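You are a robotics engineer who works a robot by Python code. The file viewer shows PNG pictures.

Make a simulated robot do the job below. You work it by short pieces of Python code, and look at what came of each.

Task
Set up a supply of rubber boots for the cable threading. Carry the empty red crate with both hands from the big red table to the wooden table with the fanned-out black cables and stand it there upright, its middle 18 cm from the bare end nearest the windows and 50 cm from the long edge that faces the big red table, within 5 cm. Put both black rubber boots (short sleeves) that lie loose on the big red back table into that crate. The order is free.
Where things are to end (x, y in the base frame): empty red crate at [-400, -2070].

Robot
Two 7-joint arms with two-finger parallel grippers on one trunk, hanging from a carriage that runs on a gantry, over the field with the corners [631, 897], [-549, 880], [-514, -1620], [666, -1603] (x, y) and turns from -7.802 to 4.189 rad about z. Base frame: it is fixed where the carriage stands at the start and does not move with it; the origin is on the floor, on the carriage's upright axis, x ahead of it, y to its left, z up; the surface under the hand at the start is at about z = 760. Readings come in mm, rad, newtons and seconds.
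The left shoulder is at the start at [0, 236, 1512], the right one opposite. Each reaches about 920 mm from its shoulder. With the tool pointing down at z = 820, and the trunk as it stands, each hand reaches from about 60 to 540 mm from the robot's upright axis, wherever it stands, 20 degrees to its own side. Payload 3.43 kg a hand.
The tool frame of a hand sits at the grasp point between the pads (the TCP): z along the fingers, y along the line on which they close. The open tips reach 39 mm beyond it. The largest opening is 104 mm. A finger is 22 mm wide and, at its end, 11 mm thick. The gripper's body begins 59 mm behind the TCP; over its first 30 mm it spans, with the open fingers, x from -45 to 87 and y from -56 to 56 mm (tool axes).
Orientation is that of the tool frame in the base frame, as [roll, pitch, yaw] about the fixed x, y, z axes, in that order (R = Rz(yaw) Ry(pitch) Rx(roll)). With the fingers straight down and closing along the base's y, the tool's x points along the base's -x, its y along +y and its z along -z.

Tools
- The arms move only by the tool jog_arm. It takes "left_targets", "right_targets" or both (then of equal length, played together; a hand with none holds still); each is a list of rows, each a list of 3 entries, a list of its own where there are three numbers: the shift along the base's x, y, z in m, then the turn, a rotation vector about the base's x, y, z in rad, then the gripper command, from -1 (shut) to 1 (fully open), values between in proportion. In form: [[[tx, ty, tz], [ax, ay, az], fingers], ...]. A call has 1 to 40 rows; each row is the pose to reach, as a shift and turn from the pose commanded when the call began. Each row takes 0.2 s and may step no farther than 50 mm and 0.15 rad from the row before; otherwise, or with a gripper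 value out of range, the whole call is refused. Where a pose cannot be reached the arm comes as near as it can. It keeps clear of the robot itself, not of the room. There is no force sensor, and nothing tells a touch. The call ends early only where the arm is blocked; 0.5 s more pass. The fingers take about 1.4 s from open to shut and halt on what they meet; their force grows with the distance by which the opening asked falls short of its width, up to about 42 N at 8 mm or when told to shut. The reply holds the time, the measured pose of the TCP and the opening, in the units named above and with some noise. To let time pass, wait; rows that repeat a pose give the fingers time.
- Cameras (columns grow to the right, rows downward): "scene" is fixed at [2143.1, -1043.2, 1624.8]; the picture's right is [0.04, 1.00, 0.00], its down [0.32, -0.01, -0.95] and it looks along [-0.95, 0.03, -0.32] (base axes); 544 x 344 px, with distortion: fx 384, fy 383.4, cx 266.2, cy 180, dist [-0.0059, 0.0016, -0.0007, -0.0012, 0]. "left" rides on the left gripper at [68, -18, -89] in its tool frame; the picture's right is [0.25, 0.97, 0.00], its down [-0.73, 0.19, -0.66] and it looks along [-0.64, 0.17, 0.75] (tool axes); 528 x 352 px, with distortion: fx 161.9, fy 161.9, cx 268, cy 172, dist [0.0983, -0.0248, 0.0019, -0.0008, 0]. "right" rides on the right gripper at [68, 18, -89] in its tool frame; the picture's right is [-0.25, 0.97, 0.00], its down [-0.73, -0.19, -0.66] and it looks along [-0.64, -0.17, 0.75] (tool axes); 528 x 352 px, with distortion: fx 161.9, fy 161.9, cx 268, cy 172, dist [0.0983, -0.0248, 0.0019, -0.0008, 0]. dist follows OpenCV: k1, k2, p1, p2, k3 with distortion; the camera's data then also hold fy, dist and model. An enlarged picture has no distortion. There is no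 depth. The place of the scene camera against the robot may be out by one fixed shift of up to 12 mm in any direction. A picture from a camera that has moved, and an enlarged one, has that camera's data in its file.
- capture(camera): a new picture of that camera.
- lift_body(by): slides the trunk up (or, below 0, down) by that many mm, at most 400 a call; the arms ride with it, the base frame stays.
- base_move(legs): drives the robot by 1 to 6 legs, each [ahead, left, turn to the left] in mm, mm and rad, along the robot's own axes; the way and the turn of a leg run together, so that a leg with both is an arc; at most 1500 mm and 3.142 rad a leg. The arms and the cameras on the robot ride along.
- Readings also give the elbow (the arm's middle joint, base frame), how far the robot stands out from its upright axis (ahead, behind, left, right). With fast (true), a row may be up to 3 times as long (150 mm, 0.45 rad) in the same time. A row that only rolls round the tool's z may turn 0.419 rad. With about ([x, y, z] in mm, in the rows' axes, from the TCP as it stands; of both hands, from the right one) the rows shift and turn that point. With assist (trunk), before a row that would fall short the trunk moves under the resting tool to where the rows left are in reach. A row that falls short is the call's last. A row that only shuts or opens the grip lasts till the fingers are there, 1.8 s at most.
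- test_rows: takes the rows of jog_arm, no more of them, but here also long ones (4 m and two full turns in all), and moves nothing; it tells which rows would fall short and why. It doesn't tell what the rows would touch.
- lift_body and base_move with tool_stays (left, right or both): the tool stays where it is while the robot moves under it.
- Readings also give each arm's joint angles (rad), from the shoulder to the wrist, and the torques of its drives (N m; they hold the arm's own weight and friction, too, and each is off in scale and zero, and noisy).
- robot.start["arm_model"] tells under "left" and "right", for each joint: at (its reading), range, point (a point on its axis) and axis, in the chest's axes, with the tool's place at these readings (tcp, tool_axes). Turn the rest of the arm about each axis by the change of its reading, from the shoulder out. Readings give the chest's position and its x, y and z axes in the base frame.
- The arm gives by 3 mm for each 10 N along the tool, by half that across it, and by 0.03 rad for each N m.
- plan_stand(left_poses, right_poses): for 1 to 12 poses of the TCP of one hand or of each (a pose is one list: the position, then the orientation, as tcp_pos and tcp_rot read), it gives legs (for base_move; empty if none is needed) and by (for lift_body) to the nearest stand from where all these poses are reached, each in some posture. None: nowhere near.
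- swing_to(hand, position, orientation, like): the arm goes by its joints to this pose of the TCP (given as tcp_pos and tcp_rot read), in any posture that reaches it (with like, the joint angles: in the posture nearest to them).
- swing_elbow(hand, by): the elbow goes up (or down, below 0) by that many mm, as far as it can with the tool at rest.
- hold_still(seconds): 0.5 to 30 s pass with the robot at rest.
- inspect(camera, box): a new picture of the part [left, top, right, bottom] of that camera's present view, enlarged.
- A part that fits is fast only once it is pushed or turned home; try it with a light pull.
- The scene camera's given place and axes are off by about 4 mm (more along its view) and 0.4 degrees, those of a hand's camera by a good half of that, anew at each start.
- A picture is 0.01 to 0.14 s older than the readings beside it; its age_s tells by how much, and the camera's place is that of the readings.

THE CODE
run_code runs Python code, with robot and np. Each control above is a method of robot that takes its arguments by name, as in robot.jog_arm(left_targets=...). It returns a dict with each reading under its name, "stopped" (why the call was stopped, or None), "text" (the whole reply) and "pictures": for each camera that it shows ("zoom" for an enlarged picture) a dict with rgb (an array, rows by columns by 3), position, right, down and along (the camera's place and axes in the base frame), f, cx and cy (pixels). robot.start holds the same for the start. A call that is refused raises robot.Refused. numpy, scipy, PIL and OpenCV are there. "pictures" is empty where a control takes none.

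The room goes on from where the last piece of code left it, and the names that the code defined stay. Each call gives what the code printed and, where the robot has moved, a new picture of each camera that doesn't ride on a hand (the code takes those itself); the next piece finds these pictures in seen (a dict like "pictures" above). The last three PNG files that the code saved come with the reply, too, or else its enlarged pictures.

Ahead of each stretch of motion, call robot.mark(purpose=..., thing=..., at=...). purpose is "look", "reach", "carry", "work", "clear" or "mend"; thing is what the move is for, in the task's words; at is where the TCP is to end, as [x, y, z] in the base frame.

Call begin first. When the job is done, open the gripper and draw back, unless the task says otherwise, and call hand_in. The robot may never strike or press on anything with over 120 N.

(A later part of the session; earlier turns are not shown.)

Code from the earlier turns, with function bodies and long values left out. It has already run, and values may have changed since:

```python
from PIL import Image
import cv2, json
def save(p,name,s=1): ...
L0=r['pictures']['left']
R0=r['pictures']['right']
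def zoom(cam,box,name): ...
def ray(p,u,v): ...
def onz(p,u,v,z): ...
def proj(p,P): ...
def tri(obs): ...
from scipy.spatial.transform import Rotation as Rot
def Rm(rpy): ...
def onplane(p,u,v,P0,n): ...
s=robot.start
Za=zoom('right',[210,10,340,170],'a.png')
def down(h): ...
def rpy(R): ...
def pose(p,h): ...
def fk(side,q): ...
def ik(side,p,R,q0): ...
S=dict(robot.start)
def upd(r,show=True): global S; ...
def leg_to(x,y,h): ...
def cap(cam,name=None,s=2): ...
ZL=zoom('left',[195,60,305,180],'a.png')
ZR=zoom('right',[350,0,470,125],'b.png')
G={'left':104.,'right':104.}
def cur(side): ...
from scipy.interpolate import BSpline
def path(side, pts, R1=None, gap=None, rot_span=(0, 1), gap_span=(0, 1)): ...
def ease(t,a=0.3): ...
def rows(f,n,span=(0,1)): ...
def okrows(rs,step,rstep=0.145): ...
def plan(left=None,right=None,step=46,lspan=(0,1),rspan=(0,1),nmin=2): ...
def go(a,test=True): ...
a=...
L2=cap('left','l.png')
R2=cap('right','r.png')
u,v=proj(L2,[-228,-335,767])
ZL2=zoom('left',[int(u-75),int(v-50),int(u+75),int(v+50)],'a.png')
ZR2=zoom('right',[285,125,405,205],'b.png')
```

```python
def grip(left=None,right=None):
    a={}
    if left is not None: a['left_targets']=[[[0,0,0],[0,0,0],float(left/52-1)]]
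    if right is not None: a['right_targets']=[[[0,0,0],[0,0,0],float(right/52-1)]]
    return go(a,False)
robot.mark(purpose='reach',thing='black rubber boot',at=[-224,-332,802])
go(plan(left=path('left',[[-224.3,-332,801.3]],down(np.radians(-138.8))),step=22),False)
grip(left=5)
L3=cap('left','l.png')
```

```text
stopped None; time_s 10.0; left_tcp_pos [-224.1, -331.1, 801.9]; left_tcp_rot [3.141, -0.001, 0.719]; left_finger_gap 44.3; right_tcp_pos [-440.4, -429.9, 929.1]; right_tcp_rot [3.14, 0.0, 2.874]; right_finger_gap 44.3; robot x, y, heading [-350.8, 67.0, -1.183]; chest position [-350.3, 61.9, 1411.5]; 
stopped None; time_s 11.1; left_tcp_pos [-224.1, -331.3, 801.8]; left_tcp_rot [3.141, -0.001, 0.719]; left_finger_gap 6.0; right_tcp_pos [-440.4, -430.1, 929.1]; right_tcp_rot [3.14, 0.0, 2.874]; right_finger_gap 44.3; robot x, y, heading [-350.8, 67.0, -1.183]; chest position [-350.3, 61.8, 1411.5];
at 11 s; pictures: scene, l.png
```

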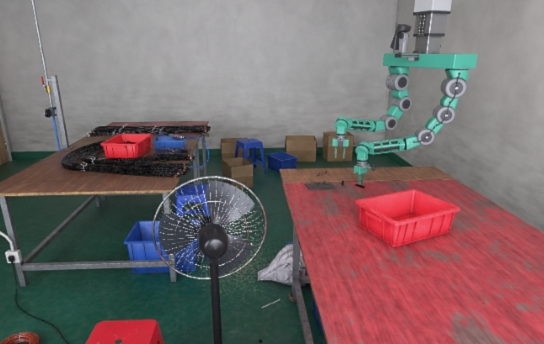

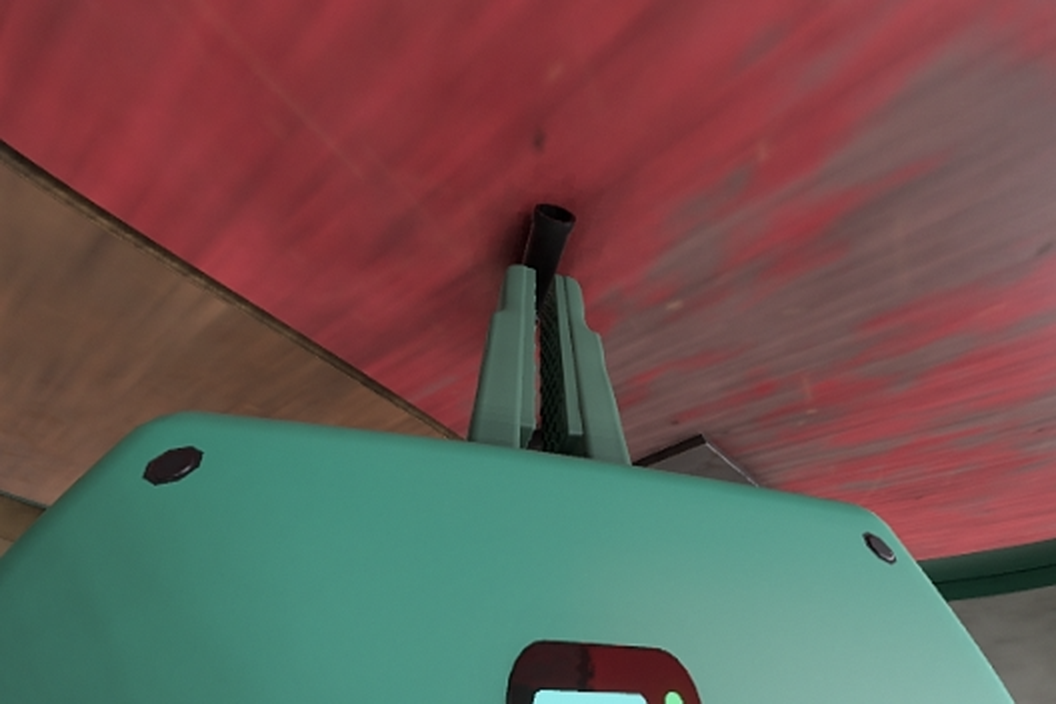

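```python
ZL3=zoom('left',[230,90,320,165],'a.png'); ZR3=zoom('right',[335,140,405,190],'b.png'); Zs=zoom('scene',[335,165,385,197],'c.png')
print(robot.capture(camera='left')['text'])
```

```text
a.png (354, 528, 3) {'position': array([-183.9, -272.7,  890.6]), 'right': array([ 0.83, -0.56, -0.  ]), 'down': array([-0.42, -0.62,  0.66]), 'along': array([-0.37, -0.54, -0.75]), 'f': 780.5, 'cx': 230.8, 'cy': 387.5, 'age_s': 0.097}
b.png (354, 528, 3) {'position': array([-501.6, -393.2, 1019.3]), 'right': array([0.5 , 0.87, 0.  ]), 'down': array([ 0.65, -0.38,  0.66]), 'along': array([ 0.57, -0.33, -0.76]), 'f': 1165.6, 'cx': -442.4, 'cy': 226.9, 'age_s': 0.105}
c.png (346, 544, 3) {'position': array([ 2143.1, -1043.2,  1624.8]), 'right': array([0.04, 1.  , 0.  ]), 'down': array([ 0.32, -0.01, -0.95]), 'along': array([-0.95,  0.03, -0.32]), 'f': 4136.7, 'cx': -739.9, 'cy': 161.3, 'age_s': 0.108}
taken
at 11 s; pictures: a.png, b.png, c.png
```

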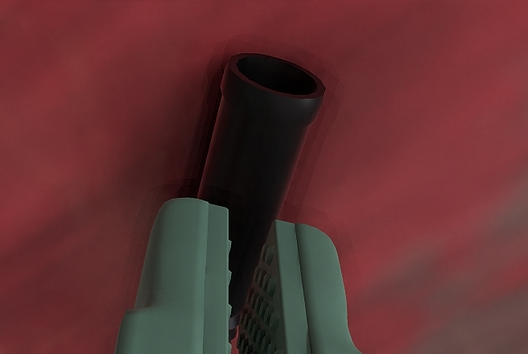

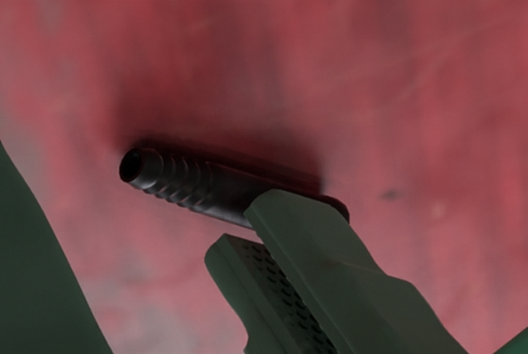

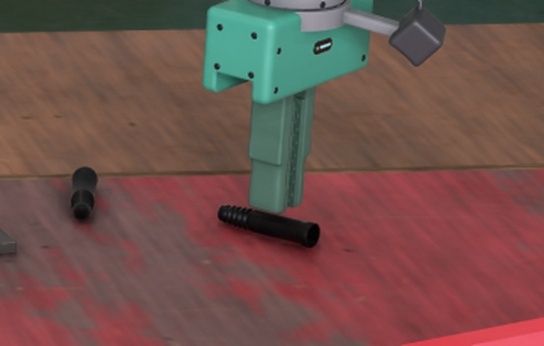

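```python
T,R=cur('left')
print('boot wide',tri([(ZL3,276,75),(ZL2,295,57),(ZL,399,52)]),tri([(ZL3,276,75),(Zs,313,235)]),tri([(ZL3,276,75),(ZR2,420,208)]))
print('boot tip',tri([(ZR3,130,166),(Zs,221,213)]),tri([(ZR3,130,166),(ZL2,245,260)]))
# finger tip corners
for nm,p,uv,y in [('L near',ZL3,(229,208),-3),('L far',ZL3,(275,221),3),('R a',ZR3,(245,212),-3),('R b',ZR3,(224,235),3)]:
    for x in (11,-11):
        X=onplane(p,*uv,T+R@np.array([x,0,0]),R[:,0]); print(nm,x,R.T@(X-T))
for uv in [(252,206),(276,213),(300,206)]:
    o,d=ray(Zs,*uv); t=((T-o)[:2]@d[:2])/(d[:2]@d[:2]); print('scene tip',o+t*d)
o,d=ray(Zs,268,225); t=((T-o)[:2]@d[:2])/(d[:2]@d[:2]); print('scene boot axis',o+t*d)
for uv in [(270,103),(250,75)]:
    o,d=ray(Zs,*uv); t=((T-o)[:2]@d[:2])/(d[:2]@d[:2]); print('scene body',o+t*d)
print(T)
```

```text
boot wide (array([-202.62, -313.41,  765.25]), [0.6, 0.3, 0.7]) (array([-202.43, -312.31,  778.85]), [4.0, 4.0]) (array([-202.4 , -310.09,  770.29]), [1.1, 1.1])
boot tip (array([-260.51, -356.85,  775.23]), [0.4, 0.4]) (array([-251.5 , -355.59,  766.62]), [0.5, 0.5])
L near 11 [11.   -3.03 22.93]
L near -11 [-11.     2.49  65.34]
L far 11 [11.    4.53 22.24]
L far -11 [-11.    12.92  64.38]
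R a 11 [11.    6.51 41.39]
R a -11 [-11.    -5.53  19.49]
R b 11 [11.   15.7  41.14]
R b -11 [-11.     2.88  19.26]
scene tip [-228.83 -347.43  790.64]
scene tip [-224.74 -333.43  787.34]
scene tip [-220.7  -320.17  793.12]
scene boot axis [-225.92 -337.41  779.18]
scene body [-227.25 -341.96  857.4 ]
scene body [-230.85 -354.56  874.25]
[-224.1 -331.3  801.8]
at 11 s; pictures: none, as the robot has not moved
```

```python
def tipin(p,uv,T,R,x=11):
    X=onplane(p,*uv,np.array(T)+R@np.array([x,0,0]),R[:,0]); return R.T@(X-T)
T2=np.array([-228.2,-335.4,858.8]);R2_=Rm([3.142,0,0.709])
print('gap48',tipin(ZL2,(168,213),T2,R2_),tipin(ZL2,(390,266),T2,R2_),tipin(ZL2,(356,336),T2,R2_,-11))
T1=np.array([-272.3,-333.4,1138.0]);R1_=Rm([-3.141,-0.001,1.956])
print('gap104',tipin(ZL,(130,139),T1,R1_),tipin(ZL,(503,233),T1,R1_),tipin(ZL,(471,288),T1,R1_,-11),tipin(L0,(409/2,222/2),np.array(s['left_tcp_pos']),Rm(s['left_tcp_rot'])))
Zs2=zoom('scene',[330,125,385,165],'c.png'); Zs3=zoom('scene',[345,170,375,192],'a.png'); ZR4=zoom('right',[215,110,335,190],'b.png')
```

```text
gap48 [ 11.   -23.99  27.29] [11.   26.37 27.43] [-11.    26.68  29.94]
gap104 [ 11.   -52.26  36.83] [11.   52.01 35.75] [-11.    53.58  38.65] [ 11.   -50.18  31.69]
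c.png (346, 544, 3) {'position': array([ 2143.1, -1043.2,  1624.8]), 'right': array([0.04, 1.  , 0.  ]), 'down': array([ 0.32, -0.01, -0.95]), 'along': array([-0.95,  0.03, -0.32]), 'f': 3304.2, 'cx': -514.6, 'cy': 474.5, 'age_s': 0.108}
a.png (346, 544, 3) {'position': array([ 2143.1, -1043.2,  1624.8]), 'right': array([0.04, 1.  , 0.  ]), 'down': array([ 0.32, -0.01, -0.95]), 'along': array([-0.95,  0.03, -0.32]), 'f': 5837.4, 'cx': -1155.9, 'cy': 157.3, 'age_s': 0.108}
b.png (354, 528, 3) {'position': array([-501.6, -393.2, 1019.3]), 'right': array([0.5 , 0.87, 0.  ]), 'down': array([ 0.65, -0.38,  0.66]), 'along': array([ 0.57, -0.33, -0.76]), 'f': 722.1, 'cx': 233.7, 'cy': 273.6, 'age_s': 0.105}
at 11 s; pictures: c.png, a.png, b.png
```

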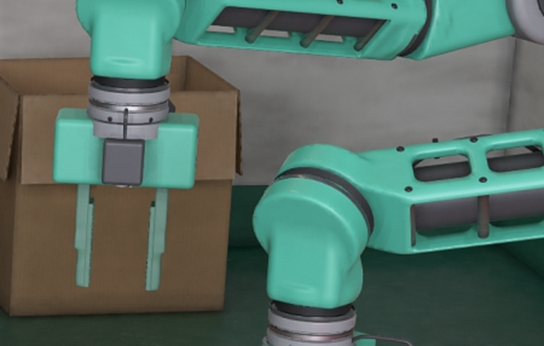

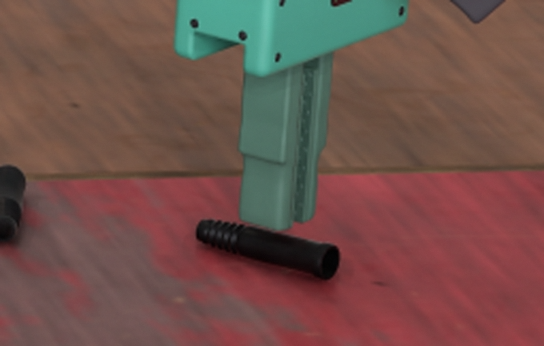

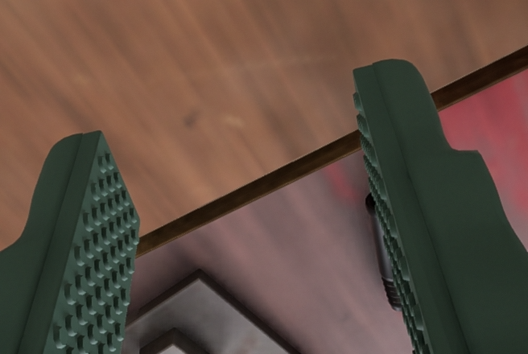

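```python
robot.mark(purpose='mend',thing='black rubber boot',at=[-224,-332,788])
g=25/52-1
dz=(787.5-S['left_tcp_pos'][2])/1000
go({'left_targets':[[[0,0,0],[0,0,0],g],[[0.0003,-0.0003,dz*0.35],[0,0,0],g],[[0.0003,-0.0003,dz*0.75],[0,0,0],g],[[0.0003,-0.0003,dz],[0,0,0],g]]},False)
grip(left=4)
ZL3=zoom('left',[230,90,320,165],'a.png'); Zs3=zoom('scene',[345,170,375,192],'b.png')
```

```text
stopped None; time_s 12.9; left_tcp_pos [-224.7, -330.1, 788.1]; left_tcp_rot [-3.141, -0.001, 0.719]; left_finger_gap 24.6; right_tcp_pos [-440.4, -430.0, 929.1]; right_tcp_rot [3.14, 0.0, 2.874]; right_finger_gap 44.3; robot x, y, heading [-350.8, 67.0, -1.183]; chest position [-350.3, 61.9, 1411.5]; 
stopped None; time_s 14.1; left_tcp_pos [-224.3, -331.4, 787.2]; left_tcp_rot [3.141, -0.001, 0.719]; left_finger_gap 14.3; right_tcp_pos [-440.4, -430.1, 929.1]; right_tcp_rot [3.14, 0.0, 2.874]; right_finger_gap 44.3; robot x, y, heading [-350.8, 67.0, -1.183]; chest position [-350.3, 61.8, 1411.5]; 
a.png (354, 528, 3) {'position': array([-183.7, -273.2,  876.4]), 'right': array([ 0.83, -0.56,  0.  ]), 'down': array([-0.42, -0.62,  0.66]), 'along': array([-0.37, -0.54, -0.76]), 'f': 780.5, 'cx': 230.8, 'cy': 387.5, 'age_s': 0.105}
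b.png (346, 544, 3) {'position': array([ 2143.1, -1043.2,  1624.8]), 'right': array([0.04, 1.  , 0.  ]), 'down': array([ 0.32, -0.01, -0.95]), 'along': array([-0.95,  0.03, -0.32]), 'f': 5837.4, 'cx': -1155.9, 'cy': 157.3, 'age_s': 0.083}
at 14 s; pictures: scene, a.png, b.png
```

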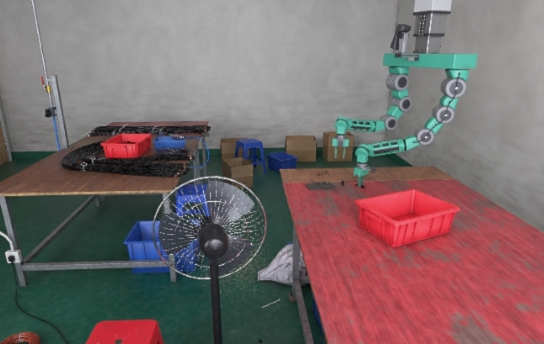

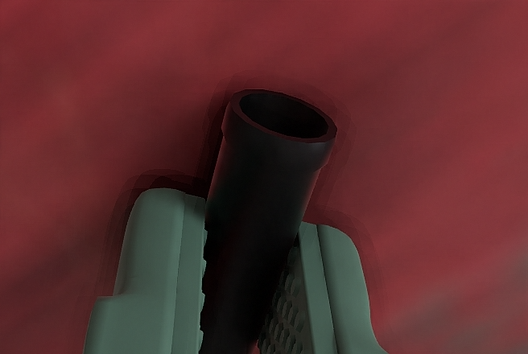

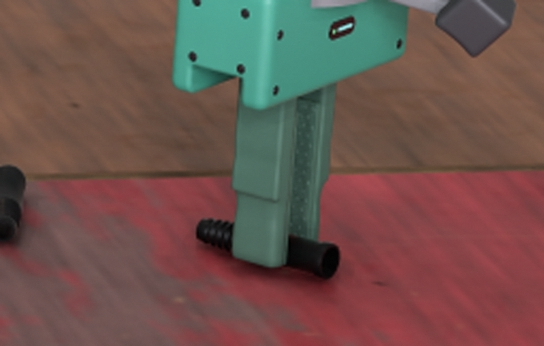

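```python
Tr,Rr=cur('right'); print('right tips',tipin(ZR4,(101,131),Tr,Rr),tipin(ZR4,(354,68),Tr,Rr))
def W(a,l,z):
    x,y,h=S['robot x, y, heading']; return np.array([x+a*np.cos(h)-l*np.sin(h),y+a*np.sin(h)+l*np.cos(h),z])
hd=S['robot x, y, heading'][2]
T,_=cur('left')
a=plan(left=path('left',[T+[0,0,110],W(450,40,965)],down(hd),None,rot_span=(0.12,1)),
       right=path('right',[[-290.5,-435,900],[-290.5,-435,850],[-290.5,-435,788]],down(np.radians(-14.7)),28,gap_span=(0,0.5)),lspan=(0,0.8),rspan=(0.3,1),step=34)
print(len(a['left_targets']))
for l_,r_ in zip(a['left_targets'],a['right_targets']):
    pl=T+1000*np.array(l_[0]); pr=Tr+1000*np.array(r_[0]); print(pl.round(),pr.round(),round(np.linalg.norm((pl-pr)[:2])))
print(robot.test_rows(**a)['text'])
```

```text
right tips [ 11.   -20.26  24.87] [11.   25.67 25.88]
18
[-224. -331.  790.] [-440. -430.  929.] 238
[-224. -331.  796.] [-440. -430.  929.] 238
[-224. -331.  808.] [-440. -430.  929.] 238
[-222. -331.  824.] [-440. -430.  929.] 240
[-218. -332.  844.] [-440. -430.  929.] 243
[-213. -332.  863.] [-439. -430.  929.] 246
[-206. -332.  882.] [-431. -430.  927.] 245
[-198. -332.  900.] [-416. -431.  924.] 239
[-187. -333.  917.] [-393. -432.  919.] 228
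[-175. -333.  933.] [-365. -433.  912.] 214
[-163. -334.  947.] [-338. -433.  904.] 201
[-154. -334.  956.] [-312. -434.  894.] 187
[-147. -334.  962.] [-291. -435.  876.] 175
[-144. -334.  965.] [-290. -435.  848.] 178
[-144. -334.  965.] [-290. -435.  822.] 178
[-144. -334.  965.] [-290. -435.  803.] 178
[-144. -334.  965.] [-290. -435.  792.] 178
[-144. -334.  965.] [-290. -435.  788.] 178
every row is in reach
at 14 s; pictures: scene
```

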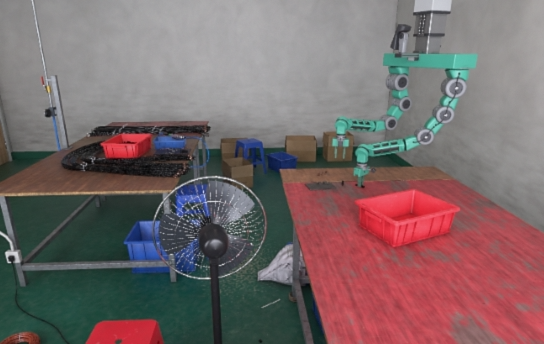

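```python
robot.mark(purpose='reach',thing='second black rubber boot',at=[-290,-435,788])
go(a,False)
ZR5=zoom('right',[210,90,310,170],'a.png'); ZL4=zoom('left',[230,90,320,165],'b.png'); Zs4=zoom('scene',[328,170,358,192],'c.png')
```

```text
stopped None; time_s 18.2; left_tcp_pos [-144.1, -335.4, 965.5]; left_tcp_rot [3.14, -0.004, 1.956]; left_finger_gap 14.3; right_tcp_pos [-289.6, -434.5, 788.7]; right_tcp_rot [3.138, 0.006, 2.89]; right_finger_gap 28.1; robot x, y, heading [-350.8, 67.0, -1.183]; chest position [-350.3, 61.8, 1411.1]; 
a.png (354, 528, 3) {'position': array([-352.4, -401.1,  877.8]), 'right': array([0.48, 0.87, 0.01]), 'down': array([ 0.66, -0.37,  0.66]), 'along': array([ 0.58, -0.32, -0.75]), 'f': 731.6, 'cx': 298.9, 'cy': 363.1, 'age_s': 0.109}
b.png (354, 528, 3) {'position': array([-184.4, -278.8, 1055.7]), 'right': array([0.8, 0.6, 0. ]), 'down': array([ 0.45, -0.61,  0.65]), 'along': array([ 0.39, -0.52, -0.76]), 'f': 780.5, 'cx': 230.8, 'cy': 387.5, 'age_s': 0.1}
c.png (346, 544, 3) {'position': array([ 2143.1, -1043.2,  1624.8]), 'right': array([0.04, 1.  , 0.  ]), 'down': array([ 0.32, -0.01, -0.95]), 'along': array([-0.95,  0.03, -0.32]), 'f': 5837.4, 'cx': -896.1, 'cy': 157.3, 'age_s': 0.112}
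at 18 s; pictures: scene, a.png, b.png, c.png
```

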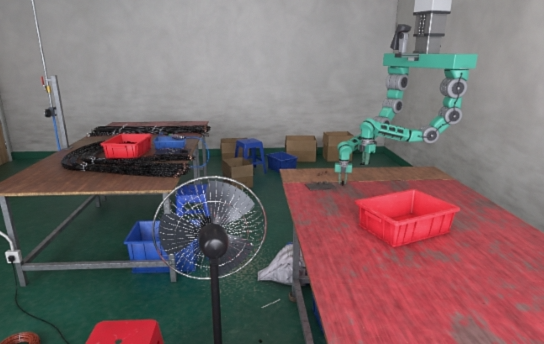

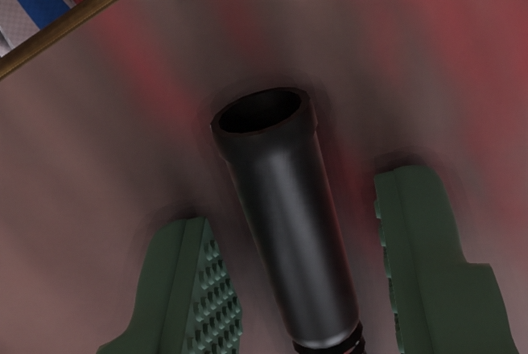

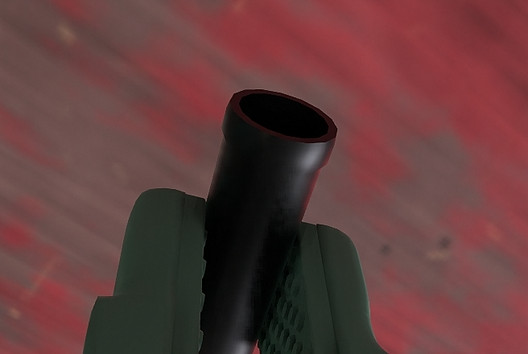

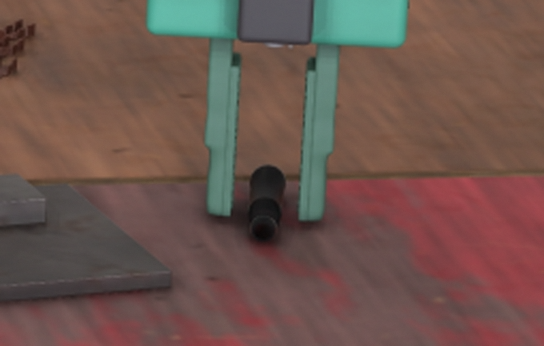

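```python
robot.mark(purpose='reach',thing='second black rubber boot',at=[-290,-435,788])
go({'right_targets':[[[0,0,-0.001],[0,0,0],20/52-1],[[0,0,-0.001],[0,0,0],4/52-1]]},False)
if 12<S['right_finger_gap']<17:
    T,_=cur('right'); tgt=W(450,-150,965)
    robot.mark(purpose='carry',thing='black rubber boots',at=tgt.tolist())
    a=plan(right=path('right',[T+[0,0,100],tgt],down(hd),None,rot_span=(0.12,1)),step=40)
    t=robot.test_rows(**a)['text']; print(t)
    if 'every row' in t: go(a,False)
ZR5=zoom('right',[210,90,310,170],'a.png'); print(S['right_joint angles'],S['left_joint angles'])
```

```text
stopped None; time_s 19.2; left_tcp_pos [-144.1, -335.4, 965.5]; left_tcp_rot [3.14, -0.004, 1.956]; left_finger_gap 14.3; right_tcp_pos [-290.8, -435.1, 788.8]; right_tcp_rot [3.138, 0.006, 2.89]; right_finger_gap 14.3; robot x, y, heading [-350.8, 67.0, -1.183]; chest position [-350.3, 61.8, 1411.1]; 
every row is in reach
stopped None; time_s 21.8; left_tcp_pos [-144.2, -335.4, 965.5]; left_tcp_rot [3.14, -0.004, 1.956]; left_finger_gap 14.3; right_tcp_pos [-318.4, -406.3, 963.0]; right_tcp_rot [-3.134, -0.004, 1.958]; right_finger_gap 14.3; robot x, y, heading [-350.8, 67.0, -1.183]; chest position [-350.4, 61.8, 1411.1]; 
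a.png (354, 528, 3) {'position': array([-327.2, -336.6, 1052.3]), 'right': array([ 0.99,  0.13, -0.01]), 'down': array([ 0.1 , -0.75,  0.66]), 'along': array([ 0.08, -0.65, -0.75]), 'f': 731.6, 'cx': 298.9, 'cy': 363.1, 'age_s': 0.103}
[-0.204, -0.208, 0.74, 1.26, 2.323, 2.253, 2.532] [-0.408, -0.033, 0.586, 1.248, 0.82, -2.269, 1.229]
at 22 s; pictures: scene, a.png
```

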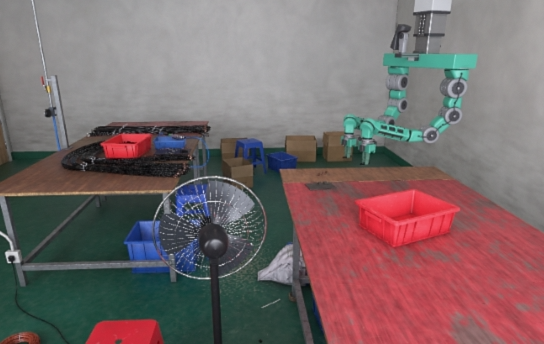

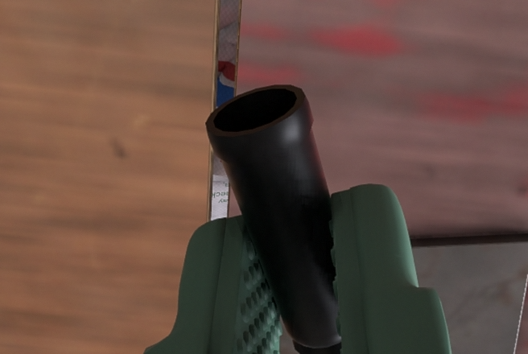

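```python
robot.mark(purpose='carry',thing='black rubber boots',at=[449,-266,965])
upd(robot.base_move(legs=[leg_to(240.5,142,S['robot x, y, heading'][2])]))
L5=cap('left','l.png'); R5=cap('right','r.png')
```

```text
stopped None; time_s 25.2; left_tcp_pos [435.8, -268.7, 966.5]; left_tcp_rot [-3.141, 0.003, 1.943]; left_finger_gap 14.3; right_tcp_pos [260.6, -337.8, 962.8]; right_tcp_rot [-3.133, -0.003, 1.945]; right_finger_gap 14.3; robot x, y, heading [232.3, 133.4, -1.194]; chest position [234.8, 131.9, 1409.5];
at 25 s; pictures: scene, l.png, r.png
```

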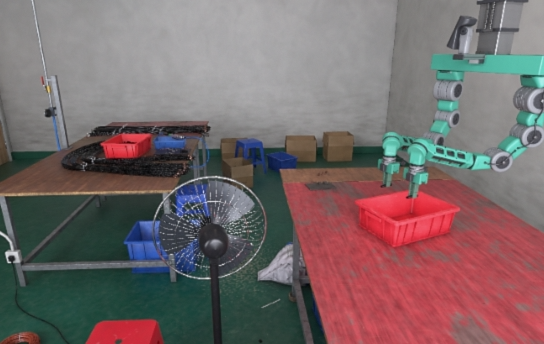

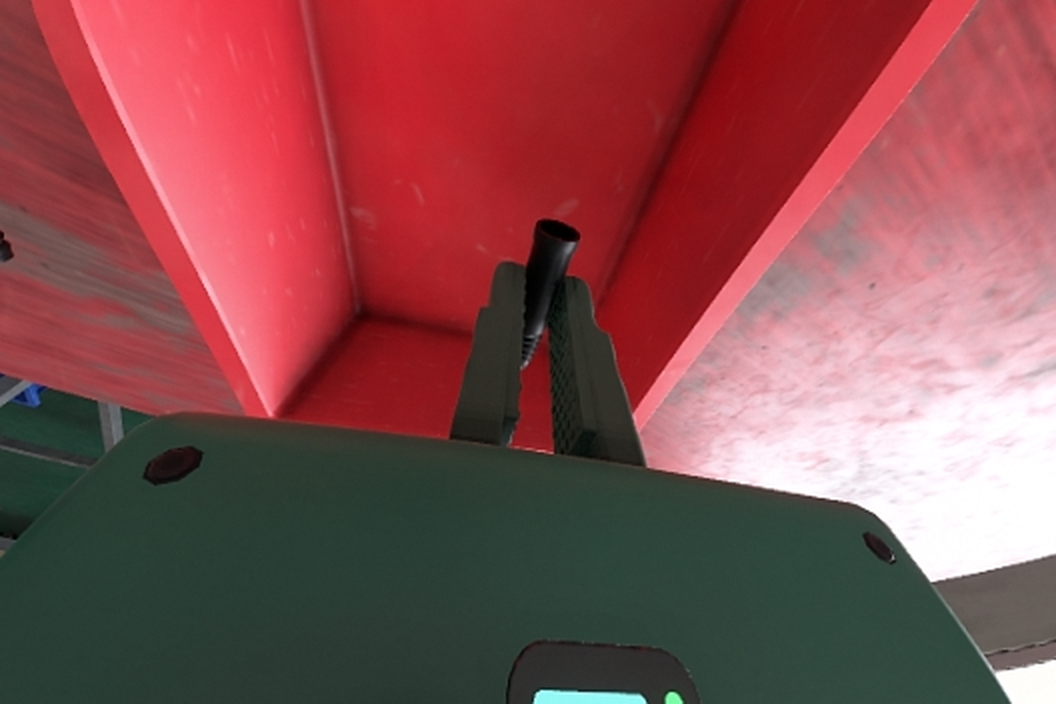

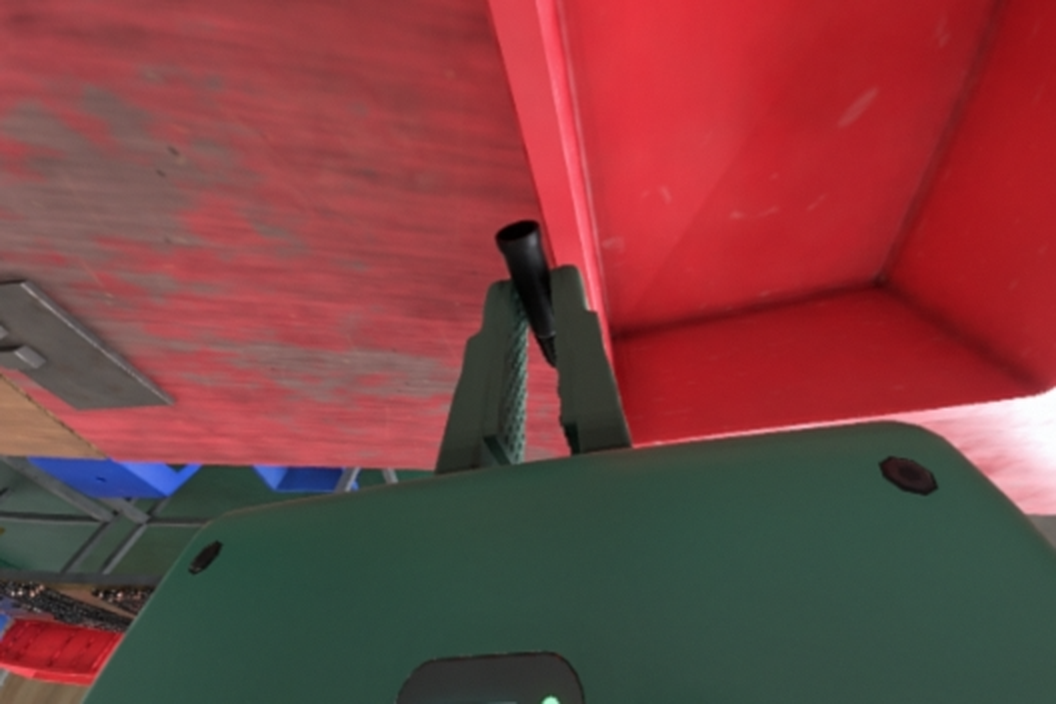

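```python
CC=np.array([412.5,-281.3]); HC=np.radians(-67.8); ca=np.array([np.cos(HC),np.sin(HC)]); cl=np.array([-np.sin(HC),np.cos(HC)])
def inC(P): return np.array([(P[:2]-CC)@ca,(P[:2]-CC)@cl,P[2]])
def Cw(a,l,z): return np.r_[CC+a*ca+l*cl,z]
for nm,o in dict(mark1=[(L5,567/2,208/2),(R5,858/2,107/2)],mark2=[(L5,363/2,213/2),(R5,613/2,244/2)],mark3=[(L5,417/2,191/2),(R5,664/2,193/2)],Abot=[(L5,359/2,313/2),(Za,203,79)],Bbot=[(R5,879/2,281/2),(Za,315,243)]).items():
    X,e=tri(o); print(nm,inC(X),e)
for z in (893,897,901):
    print(z)
    print(' L cam right wall outer',[inC(onz(L5,u/2,v/2,z))[:2] for u,v in [(33,0),(127,228),(249,410)]])
    print(' L cam right wall inner',[inC(onz(L5,u/2,v/2,z))[:2] for u,v in [(73,0),(160,225),(268,410)]])
    print(' L cam left wall inner',[inC(onz(L5,u/2,v/2,z))[:2] for u,v in [(931,0),(790,200),(637,410)]])
    print(' L cam left wall outer',[inC(onz(L5,u/2,v/2,z))[:2] for u,v in [(978,0),(825,198),(641,428)]])
    print(' R cam right wall outer',[inC(onz(R5,u/2,v/2,z))[:2] for u,v in [(488,0),(537,200)]],'inner',[inC(onz(R5,u/2,v/2,z))[:2] for u,v in [(537,0),(577,220)]])
    print(' R cam far rim outer',[inC(onz(R5,u/2,v/2,z))[:2] for u,v in [(640,445),(1030,397)]])
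```

```text
mark1 [ 17.58  58.33 764.35] [0.1, 0.1]
mark2 [  66.82 -110.92  765.11] [1.5, 1.5]
mark3 [ 35.94 -66.49 764.69] [0.7, 0.7]
Abot [ 175.81 -123.85  768.06] [1.3, 1.3]
Bbot [174.99 123.5  764.45] [1.4, 1.4]
893
 L cam right wall outer [array([ -43.27, -157.12]), array([  41. , -163.7]), array([ 182.87, -152.9 ])]
 L cam right wall inner [array([ -45.25, -142.25]), array([  35.51, -148.57]), array([ 180.15, -139.98])]
 L cam left wall inner [array([-111.68,  133.73]), array([-47.7 , 135.87]), array([115.06, 138.04])]
 L cam left wall outer [array([-116.03,  149.07]), array([-51.6 , 150.14]), array([136.69, 151.58])]
 R cam right wall outer [array([ -88.35, -156.37]), array([ -25.09, -156.92])] inner [array([ -84.11, -140.73]), array([ -11.08, -140.48])]
 R cam far rim outer [array([ 197.29, -124.28]), array([191.87, 128.95])]
897
 L cam right wall outer [array([ -43.98, -153.02]), array([  38.21, -159.44]), array([ 176.6, -148.9])]
 L cam right wall inner [array([ -45.92, -138.51]), array([  32.86, -144.68]), array([ 173.94, -136.3 ])]
 L cam left wall inner [array([-110.72,  130.68]), array([-48.31, 132.77]), array([110.46, 134.89])]
 L cam left wall outer [array([-114.96,  145.65]), array([-52.11, 146.69]), array([131.55, 148.1 ])]
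 R cam right wall outer [array([ -87.97, -156.03]), array([ -26.28, -156.56])] inner [array([ -83.83, -140.78]), array([ -12.62, -140.53])]
 R cam far rim outer [array([ 190.57, -124.73]), array([185.29, 122.21])]
901
 L cam right wall outer [array([ -44.7 , -148.91]), array([  35.43, -155.17]), array([ 170.33, -144.91])]
 L cam right wall inner [array([ -46.58, -134.77]), array([  30.21, -140.78]), array([ 167.74, -132.61])]
 L cam left wall inner [array([-109.75,  127.64]), array([-48.91, 129.67]), array([105.85, 131.74])]
 L cam left wall outer [array([-113.89,  142.23]), array([-52.62, 143.25]), array([126.42, 144.62])]
 R cam right wall outer [array([ -87.59, -155.69]), array([ -27.47, -156.21])] inner [array([ -83.56, -140.82]), array([ -14.16, -140.59])]
 R cam far rim outer [array([ 183.86, -125.19]), array([178.72, 115.46])]
at 25 s; pictures: none, as the robot has not moved
```

```python
def projN(p,P):
    q=P-p['position']; c=np.stack([q@p['right'],q@p['down'],q@p['along']],-1)
    x=c[...,0]/c[...,2]; y=c[...,1]/c[...,2]; k1,k2,p1,p2,k3=p.get('dist',np.zeros(5)); r2=x*x+y*y
    rad=1+k1*r2+k2*r2**2; xd=x*rad+2*p1*x*y+p2*(r2+2*x*x); yd=y*rad+p1*(r2+2*y*y)+2*p2*x*y
    u=p['f']*xd+p['cx']; v=p.get('fy',p['f'])*yd+p['cy']; bad=(c[...,2]<=0)|(r2>3.9)
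    u[bad]=-10; v[bad]=-10; return u.astype(np.float32),v.astype(np.float32)
def rect(p,z,org,e1,e2,r1,r2,sc_=2.0,grid=50):
    # columns along e1, rows along e2
    A,B=np.meshgrid(np.arange(r1[0],r1[1],1/sc_),np.arange(r2[0],r2[1],1/sc_))
    P=np.concatenate([org+A[...,None]*e1+B[...,None]*e2,np.full(A.shape+(1,),z)],-1)
    im=cv2.remap(p['rgb'],*projN(p,P),cv2.INTER_CUBIC).copy()
    for g in range(int(np.ceil(r1[0]/grid))*grid,int(r1[1]),grid):
        x=int((g-r1[0])*sc_); im[::6,x]=(0,255,255); cv2.putText(im,str(g),(x+2,12),0,0.4,(255,255,0))
    for g in range(int(np.ceil(r2[0]/grid))*grid,int(r2[1]),grid):
        y=int((g-r2[0])*sc_); im[y,::6]=(0,255,255); cv2.putText(im,str(g),(2,y-2),0,0.4,(255,255,0))
    return im
ims=[rect(p,899,CC,cl,ca,(-200,200),(-230,230),1.6) for p in (L5,R5,L0,R0)]
Image.fromarray(np.hstack(ims[:2])).save('a.png'); Image.fromarray(np.hstack(ims[2:])).save('b.png')
```

```text
at 25 s; pictures: a.png, b.png
```

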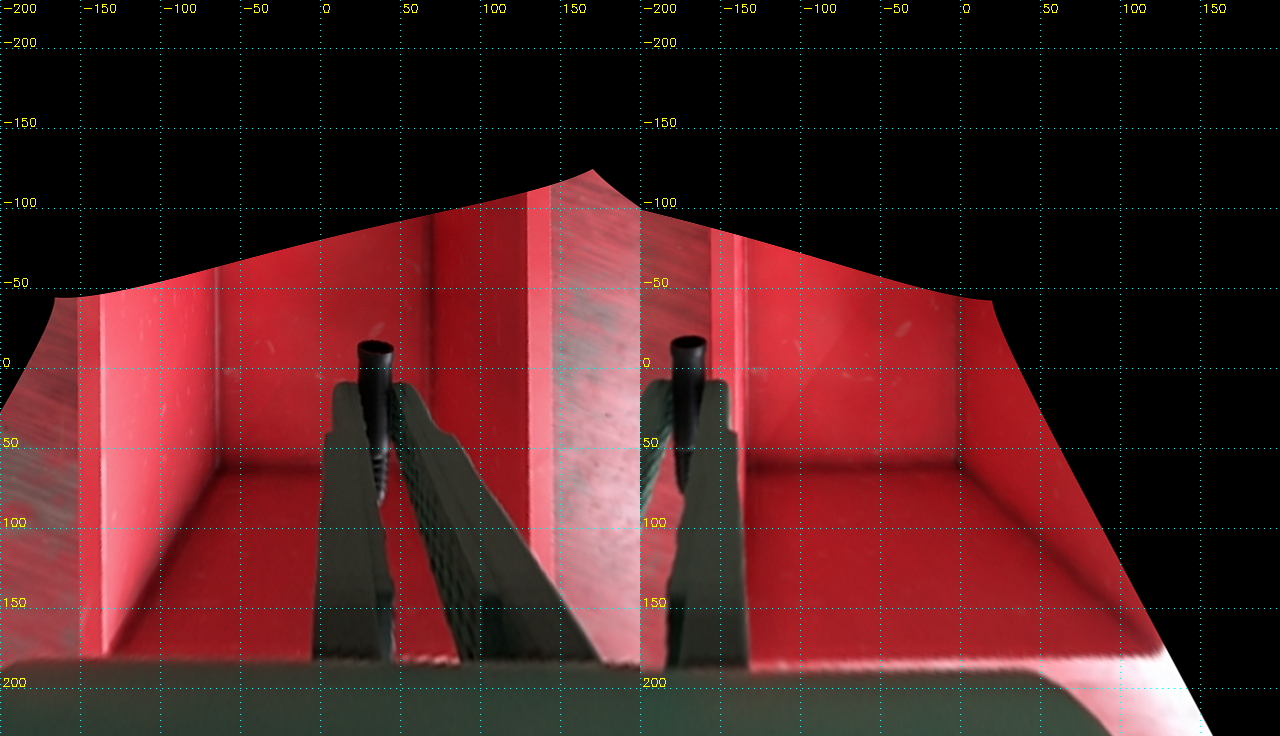

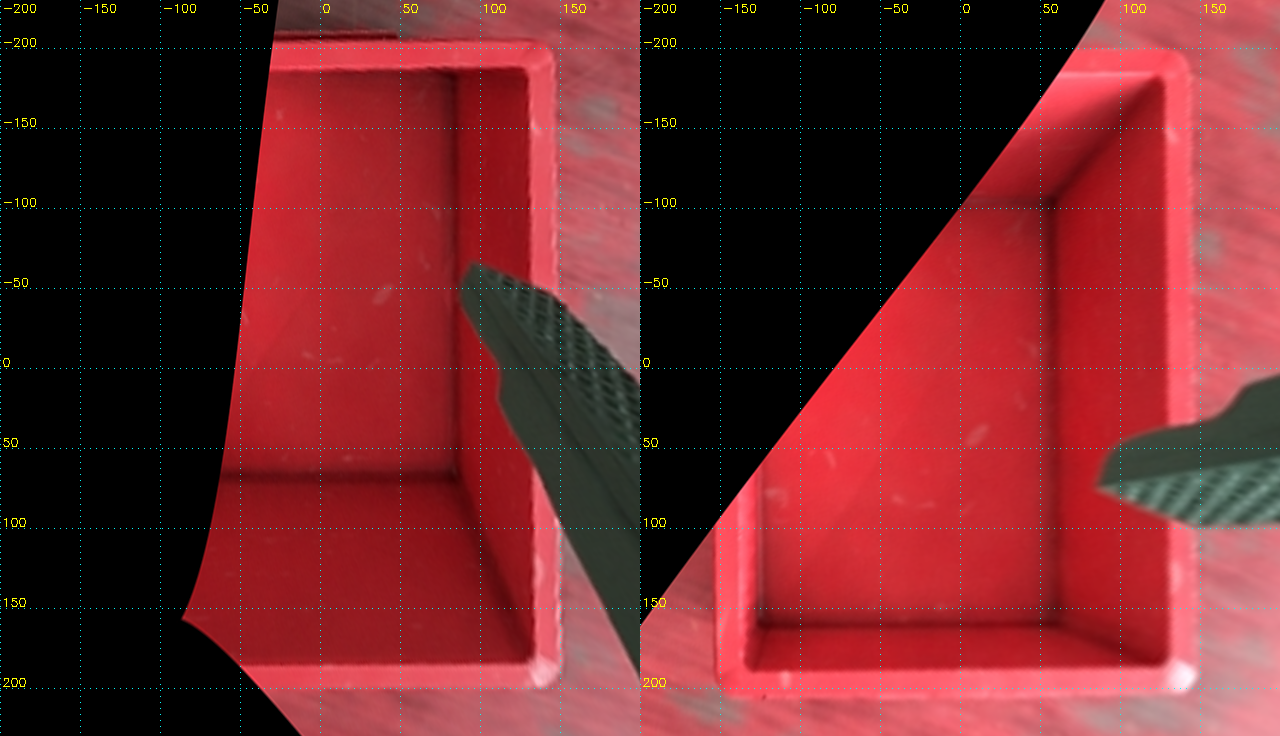

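```python
T,_=cur('left'); print(inC(T))
tgt=Cw(-3,26,795)
robot.mark(purpose='carry',thing='black rubber boot',at=tgt.tolist())
a=plan(left=path('left',[tgt]),step=38)
t=robot.test_rows(**a)['text']; print(t)
if 'every row' in t:
    go(a,False)
    robot.mark(purpose='clear',thing='black rubber boot',at=tgt.tolist())
    grip(left=30)
L6=cap('left','l.png'); R6=cap('right','r.png')
```

```text
[ -2.86  26.33 966.5 ]
every row is in reach
stopped None; time_s 27.1; left_tcp_pos [437.6, -266.6, 795.1]; left_tcp_rot [-3.139, 0.005, 1.943]; left_finger_gap 14.3; right_tcp_pos [261.8, -337.3, 962.7]; right_tcp_rot [-3.135, -0.003, 1.945]; right_finger_gap 14.3; robot x, y, heading [232.6, 133.5, -1.194]; chest position [234.2, 131.9, 1410.3]; 
stopped None; time_s 28.0; left_tcp_pos [437.7, -266.9, 795.0]; left_tcp_rot [-3.139, 0.005, 1.943]; left_finger_gap 30.1; right_tcp_pos [261.8, -337.4, 962.7]; right_tcp_rot [-3.135, -0.003, 1.945]; right_finger_gap 14.3; robot x, y, heading [232.6, 133.5, -1.194]; chest position [234.2, 131.8, 1410.3];
at 28 s; pictures: scene, l.png, r.png
```

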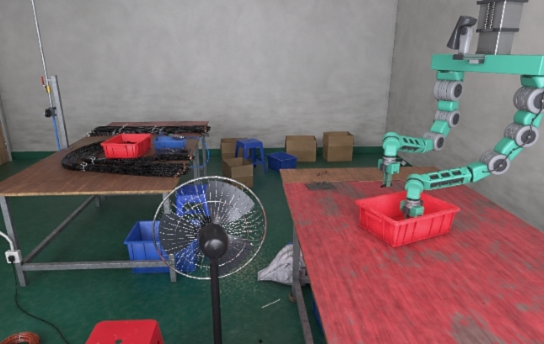

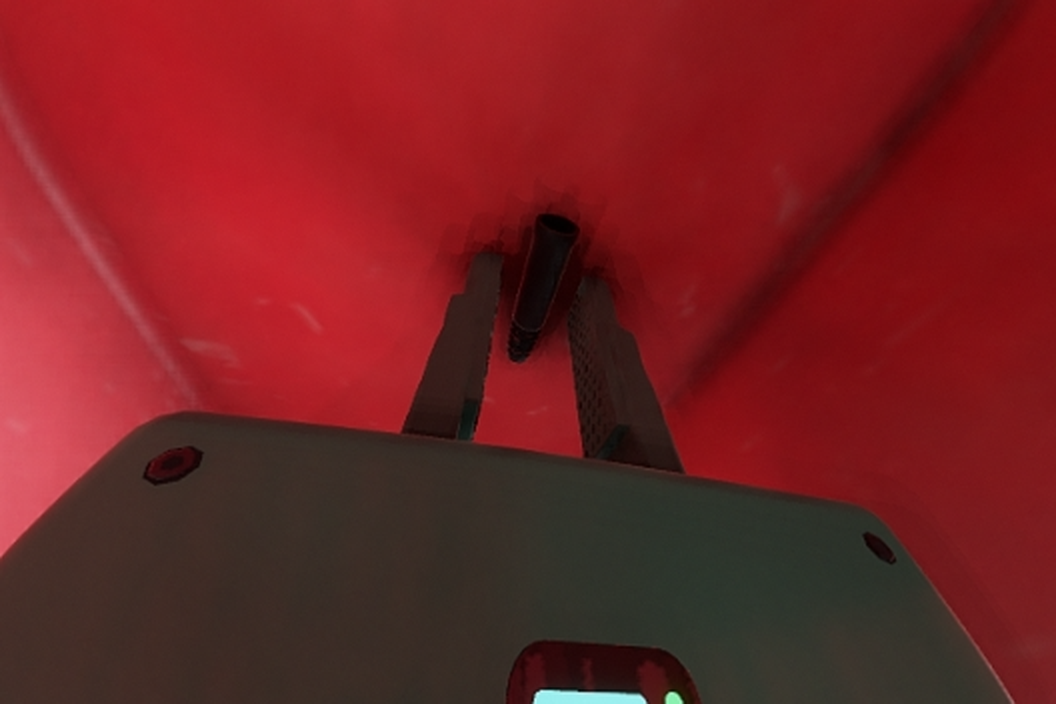

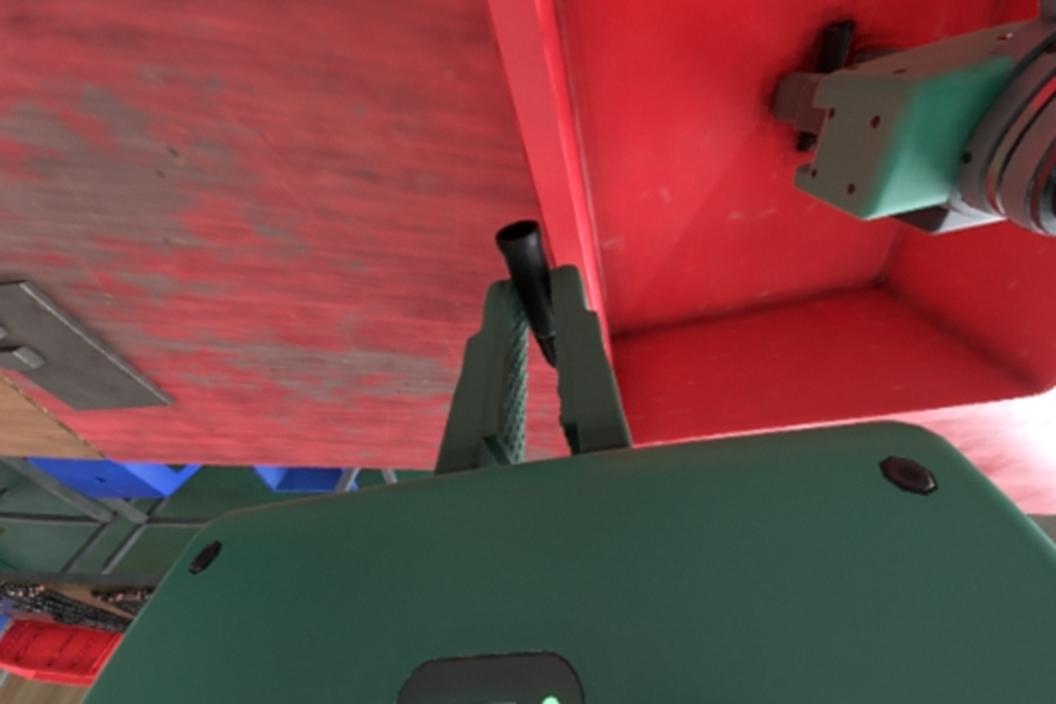

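```python
def tilt(deg): return Rot.from_rotvec(np.r_[ca,0]*np.radians(deg)).as_matrix()@down(HC)
Tl,_=cur('left'); Tr,_=cur('right')
a=plan(left=path('left',[Cw(-2,29,880),Cw(0,60,965),Cw(1,141,975),Cw(1,140,930),Cw(1,138.5,884)],tilt(-4),52,rot_span=(0.2,0.7),gap_span=(0.08,0.5)),
       right=path('right',[Cw(-3,-45,975),Cw(-3,-45,900),Cw(-3,-45,796.5)],down(HC+np.radians(14)),None,rot_span=(0,0.6)),lspan=(0,0.85),rspan=(0.33,1),step=40)
for l_,r_ in zip(a['left_targets'],a['right_targets']):
    pl=inC(Tl+1000*np.array(l_[0])); pr=inC(Tr+1000*np.array(r_[0])); print(pl.round(),round((l_[2]+1)*52),pr.round(),round(np.linalg.norm((pl-pr)[:2])))
print(robot.test_rows(**a)['text'])
```

```text
[ -4.  29. 800.] 30 [  -5. -161.  963.] 190
[ -3.  29. 814.] 30 [  -5. -161.  963.] 190
[ -3.  30. 838.] 33 [  -5. -161.  963.] 191
[ -2.  33. 871.] 38 [  -5. -161.  963.] 194
[ -1.  40. 907.] 44 [  -5. -161.  963.] 200
[ -1.  53. 941.] 50 [  -5. -154.  963.] 207
[  0.  80. 964.] 52 [  -5. -134.  965.] 214
[  1. 116. 971.] 52 [  -4. -102.  966.] 218
[  1. 140. 951.] 52 [ -3. -64. 960.] 204
[  1. 140. 920.] 52 [ -3. -45. 930.] 185
[  1. 139. 899.] 52 [ -3. -45. 892.] 184
[  1. 139. 887.] 52 [ -3. -45. 854.] 184
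[  1. 138. 884.] 52 [ -3. -45. 822.] 184
[  1. 138. 884.] 52 [ -3. -45. 803.] 184
[  1. 138. 884.] 52 [ -3. -45. 796.] 184
every row is in reach
at 28 s; pictures: scene
```

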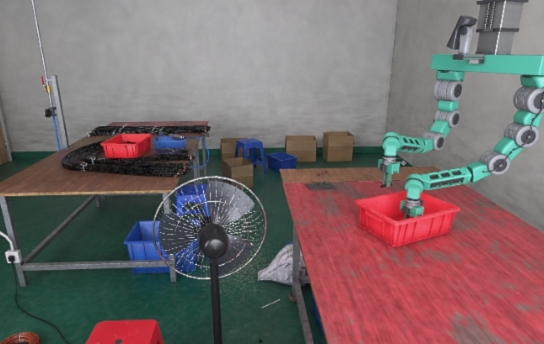

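```python
robot.mark(purpose='carry',thing='second black rubber boot',at=Cw(-3,-45,796.5).tolist())
go(a,False)
print(inC(cur('left')[0]),inC(cur('right')[0]))
if S['stopped'] is None and abs(S['right_tcp_pos'][2]-796.5)<4:
    robot.mark(purpose='clear',thing='second black rubber boot',at=Cw(-3,-45,796.5).tolist())
    grip(right=30)
L7=cap('left','l.png'); R7=cap('right','r.png'); Zs7=zoom('scene',[345,150,470,255],'c.png')
```

```text
stopped None; time_s 31.5; left_tcp_pos [539.8, -230.2, 883.8]; left_tcp_rot [-3.072, -0.003, 1.958]; left_finger_gap 52.5; right_tcp_pos [370.1, -294.5, 797.4]; right_tcp_rot [3.139, 0.001, 2.196]; right_finger_gap 14.3; robot x, y, heading [232.6, 133.5, -1.194]; chest position [234.2, 131.5, 1408.0]; 
[  0.79 137.17 883.8 ] [ -3.8  -44.24 797.4 ]
stopped None; time_s 32.2; left_tcp_pos [539.8, -230.4, 883.9]; left_tcp_rot [-3.072, -0.003, 1.958]; left_finger_gap 52.5; right_tcp_pos [370.3, -294.1, 797.2]; right_tcp_rot [-3.139, 0.0, 2.203]; right_finger_gap 30.4; robot x, y, heading [232.6, 133.5, -1.194]; chest position [234.2, 131.4, 1408.0]; 
c.png (346, 544, 3) {'position': array([ 2143.1, -1043.2,  1624.8]), 'right': array([0.04, 1.  , 0.  ]), 'down': array([ 0.32, -0.01, -0.95]), 'along': array([-0.95,  0.03, -0.32]), 'f': 1257.8, 'cx': -192.4, 'cy': 98.4, 'age_s': 0.102}
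at 32 s; pictures: scene, l.png, r.png, c.png
```

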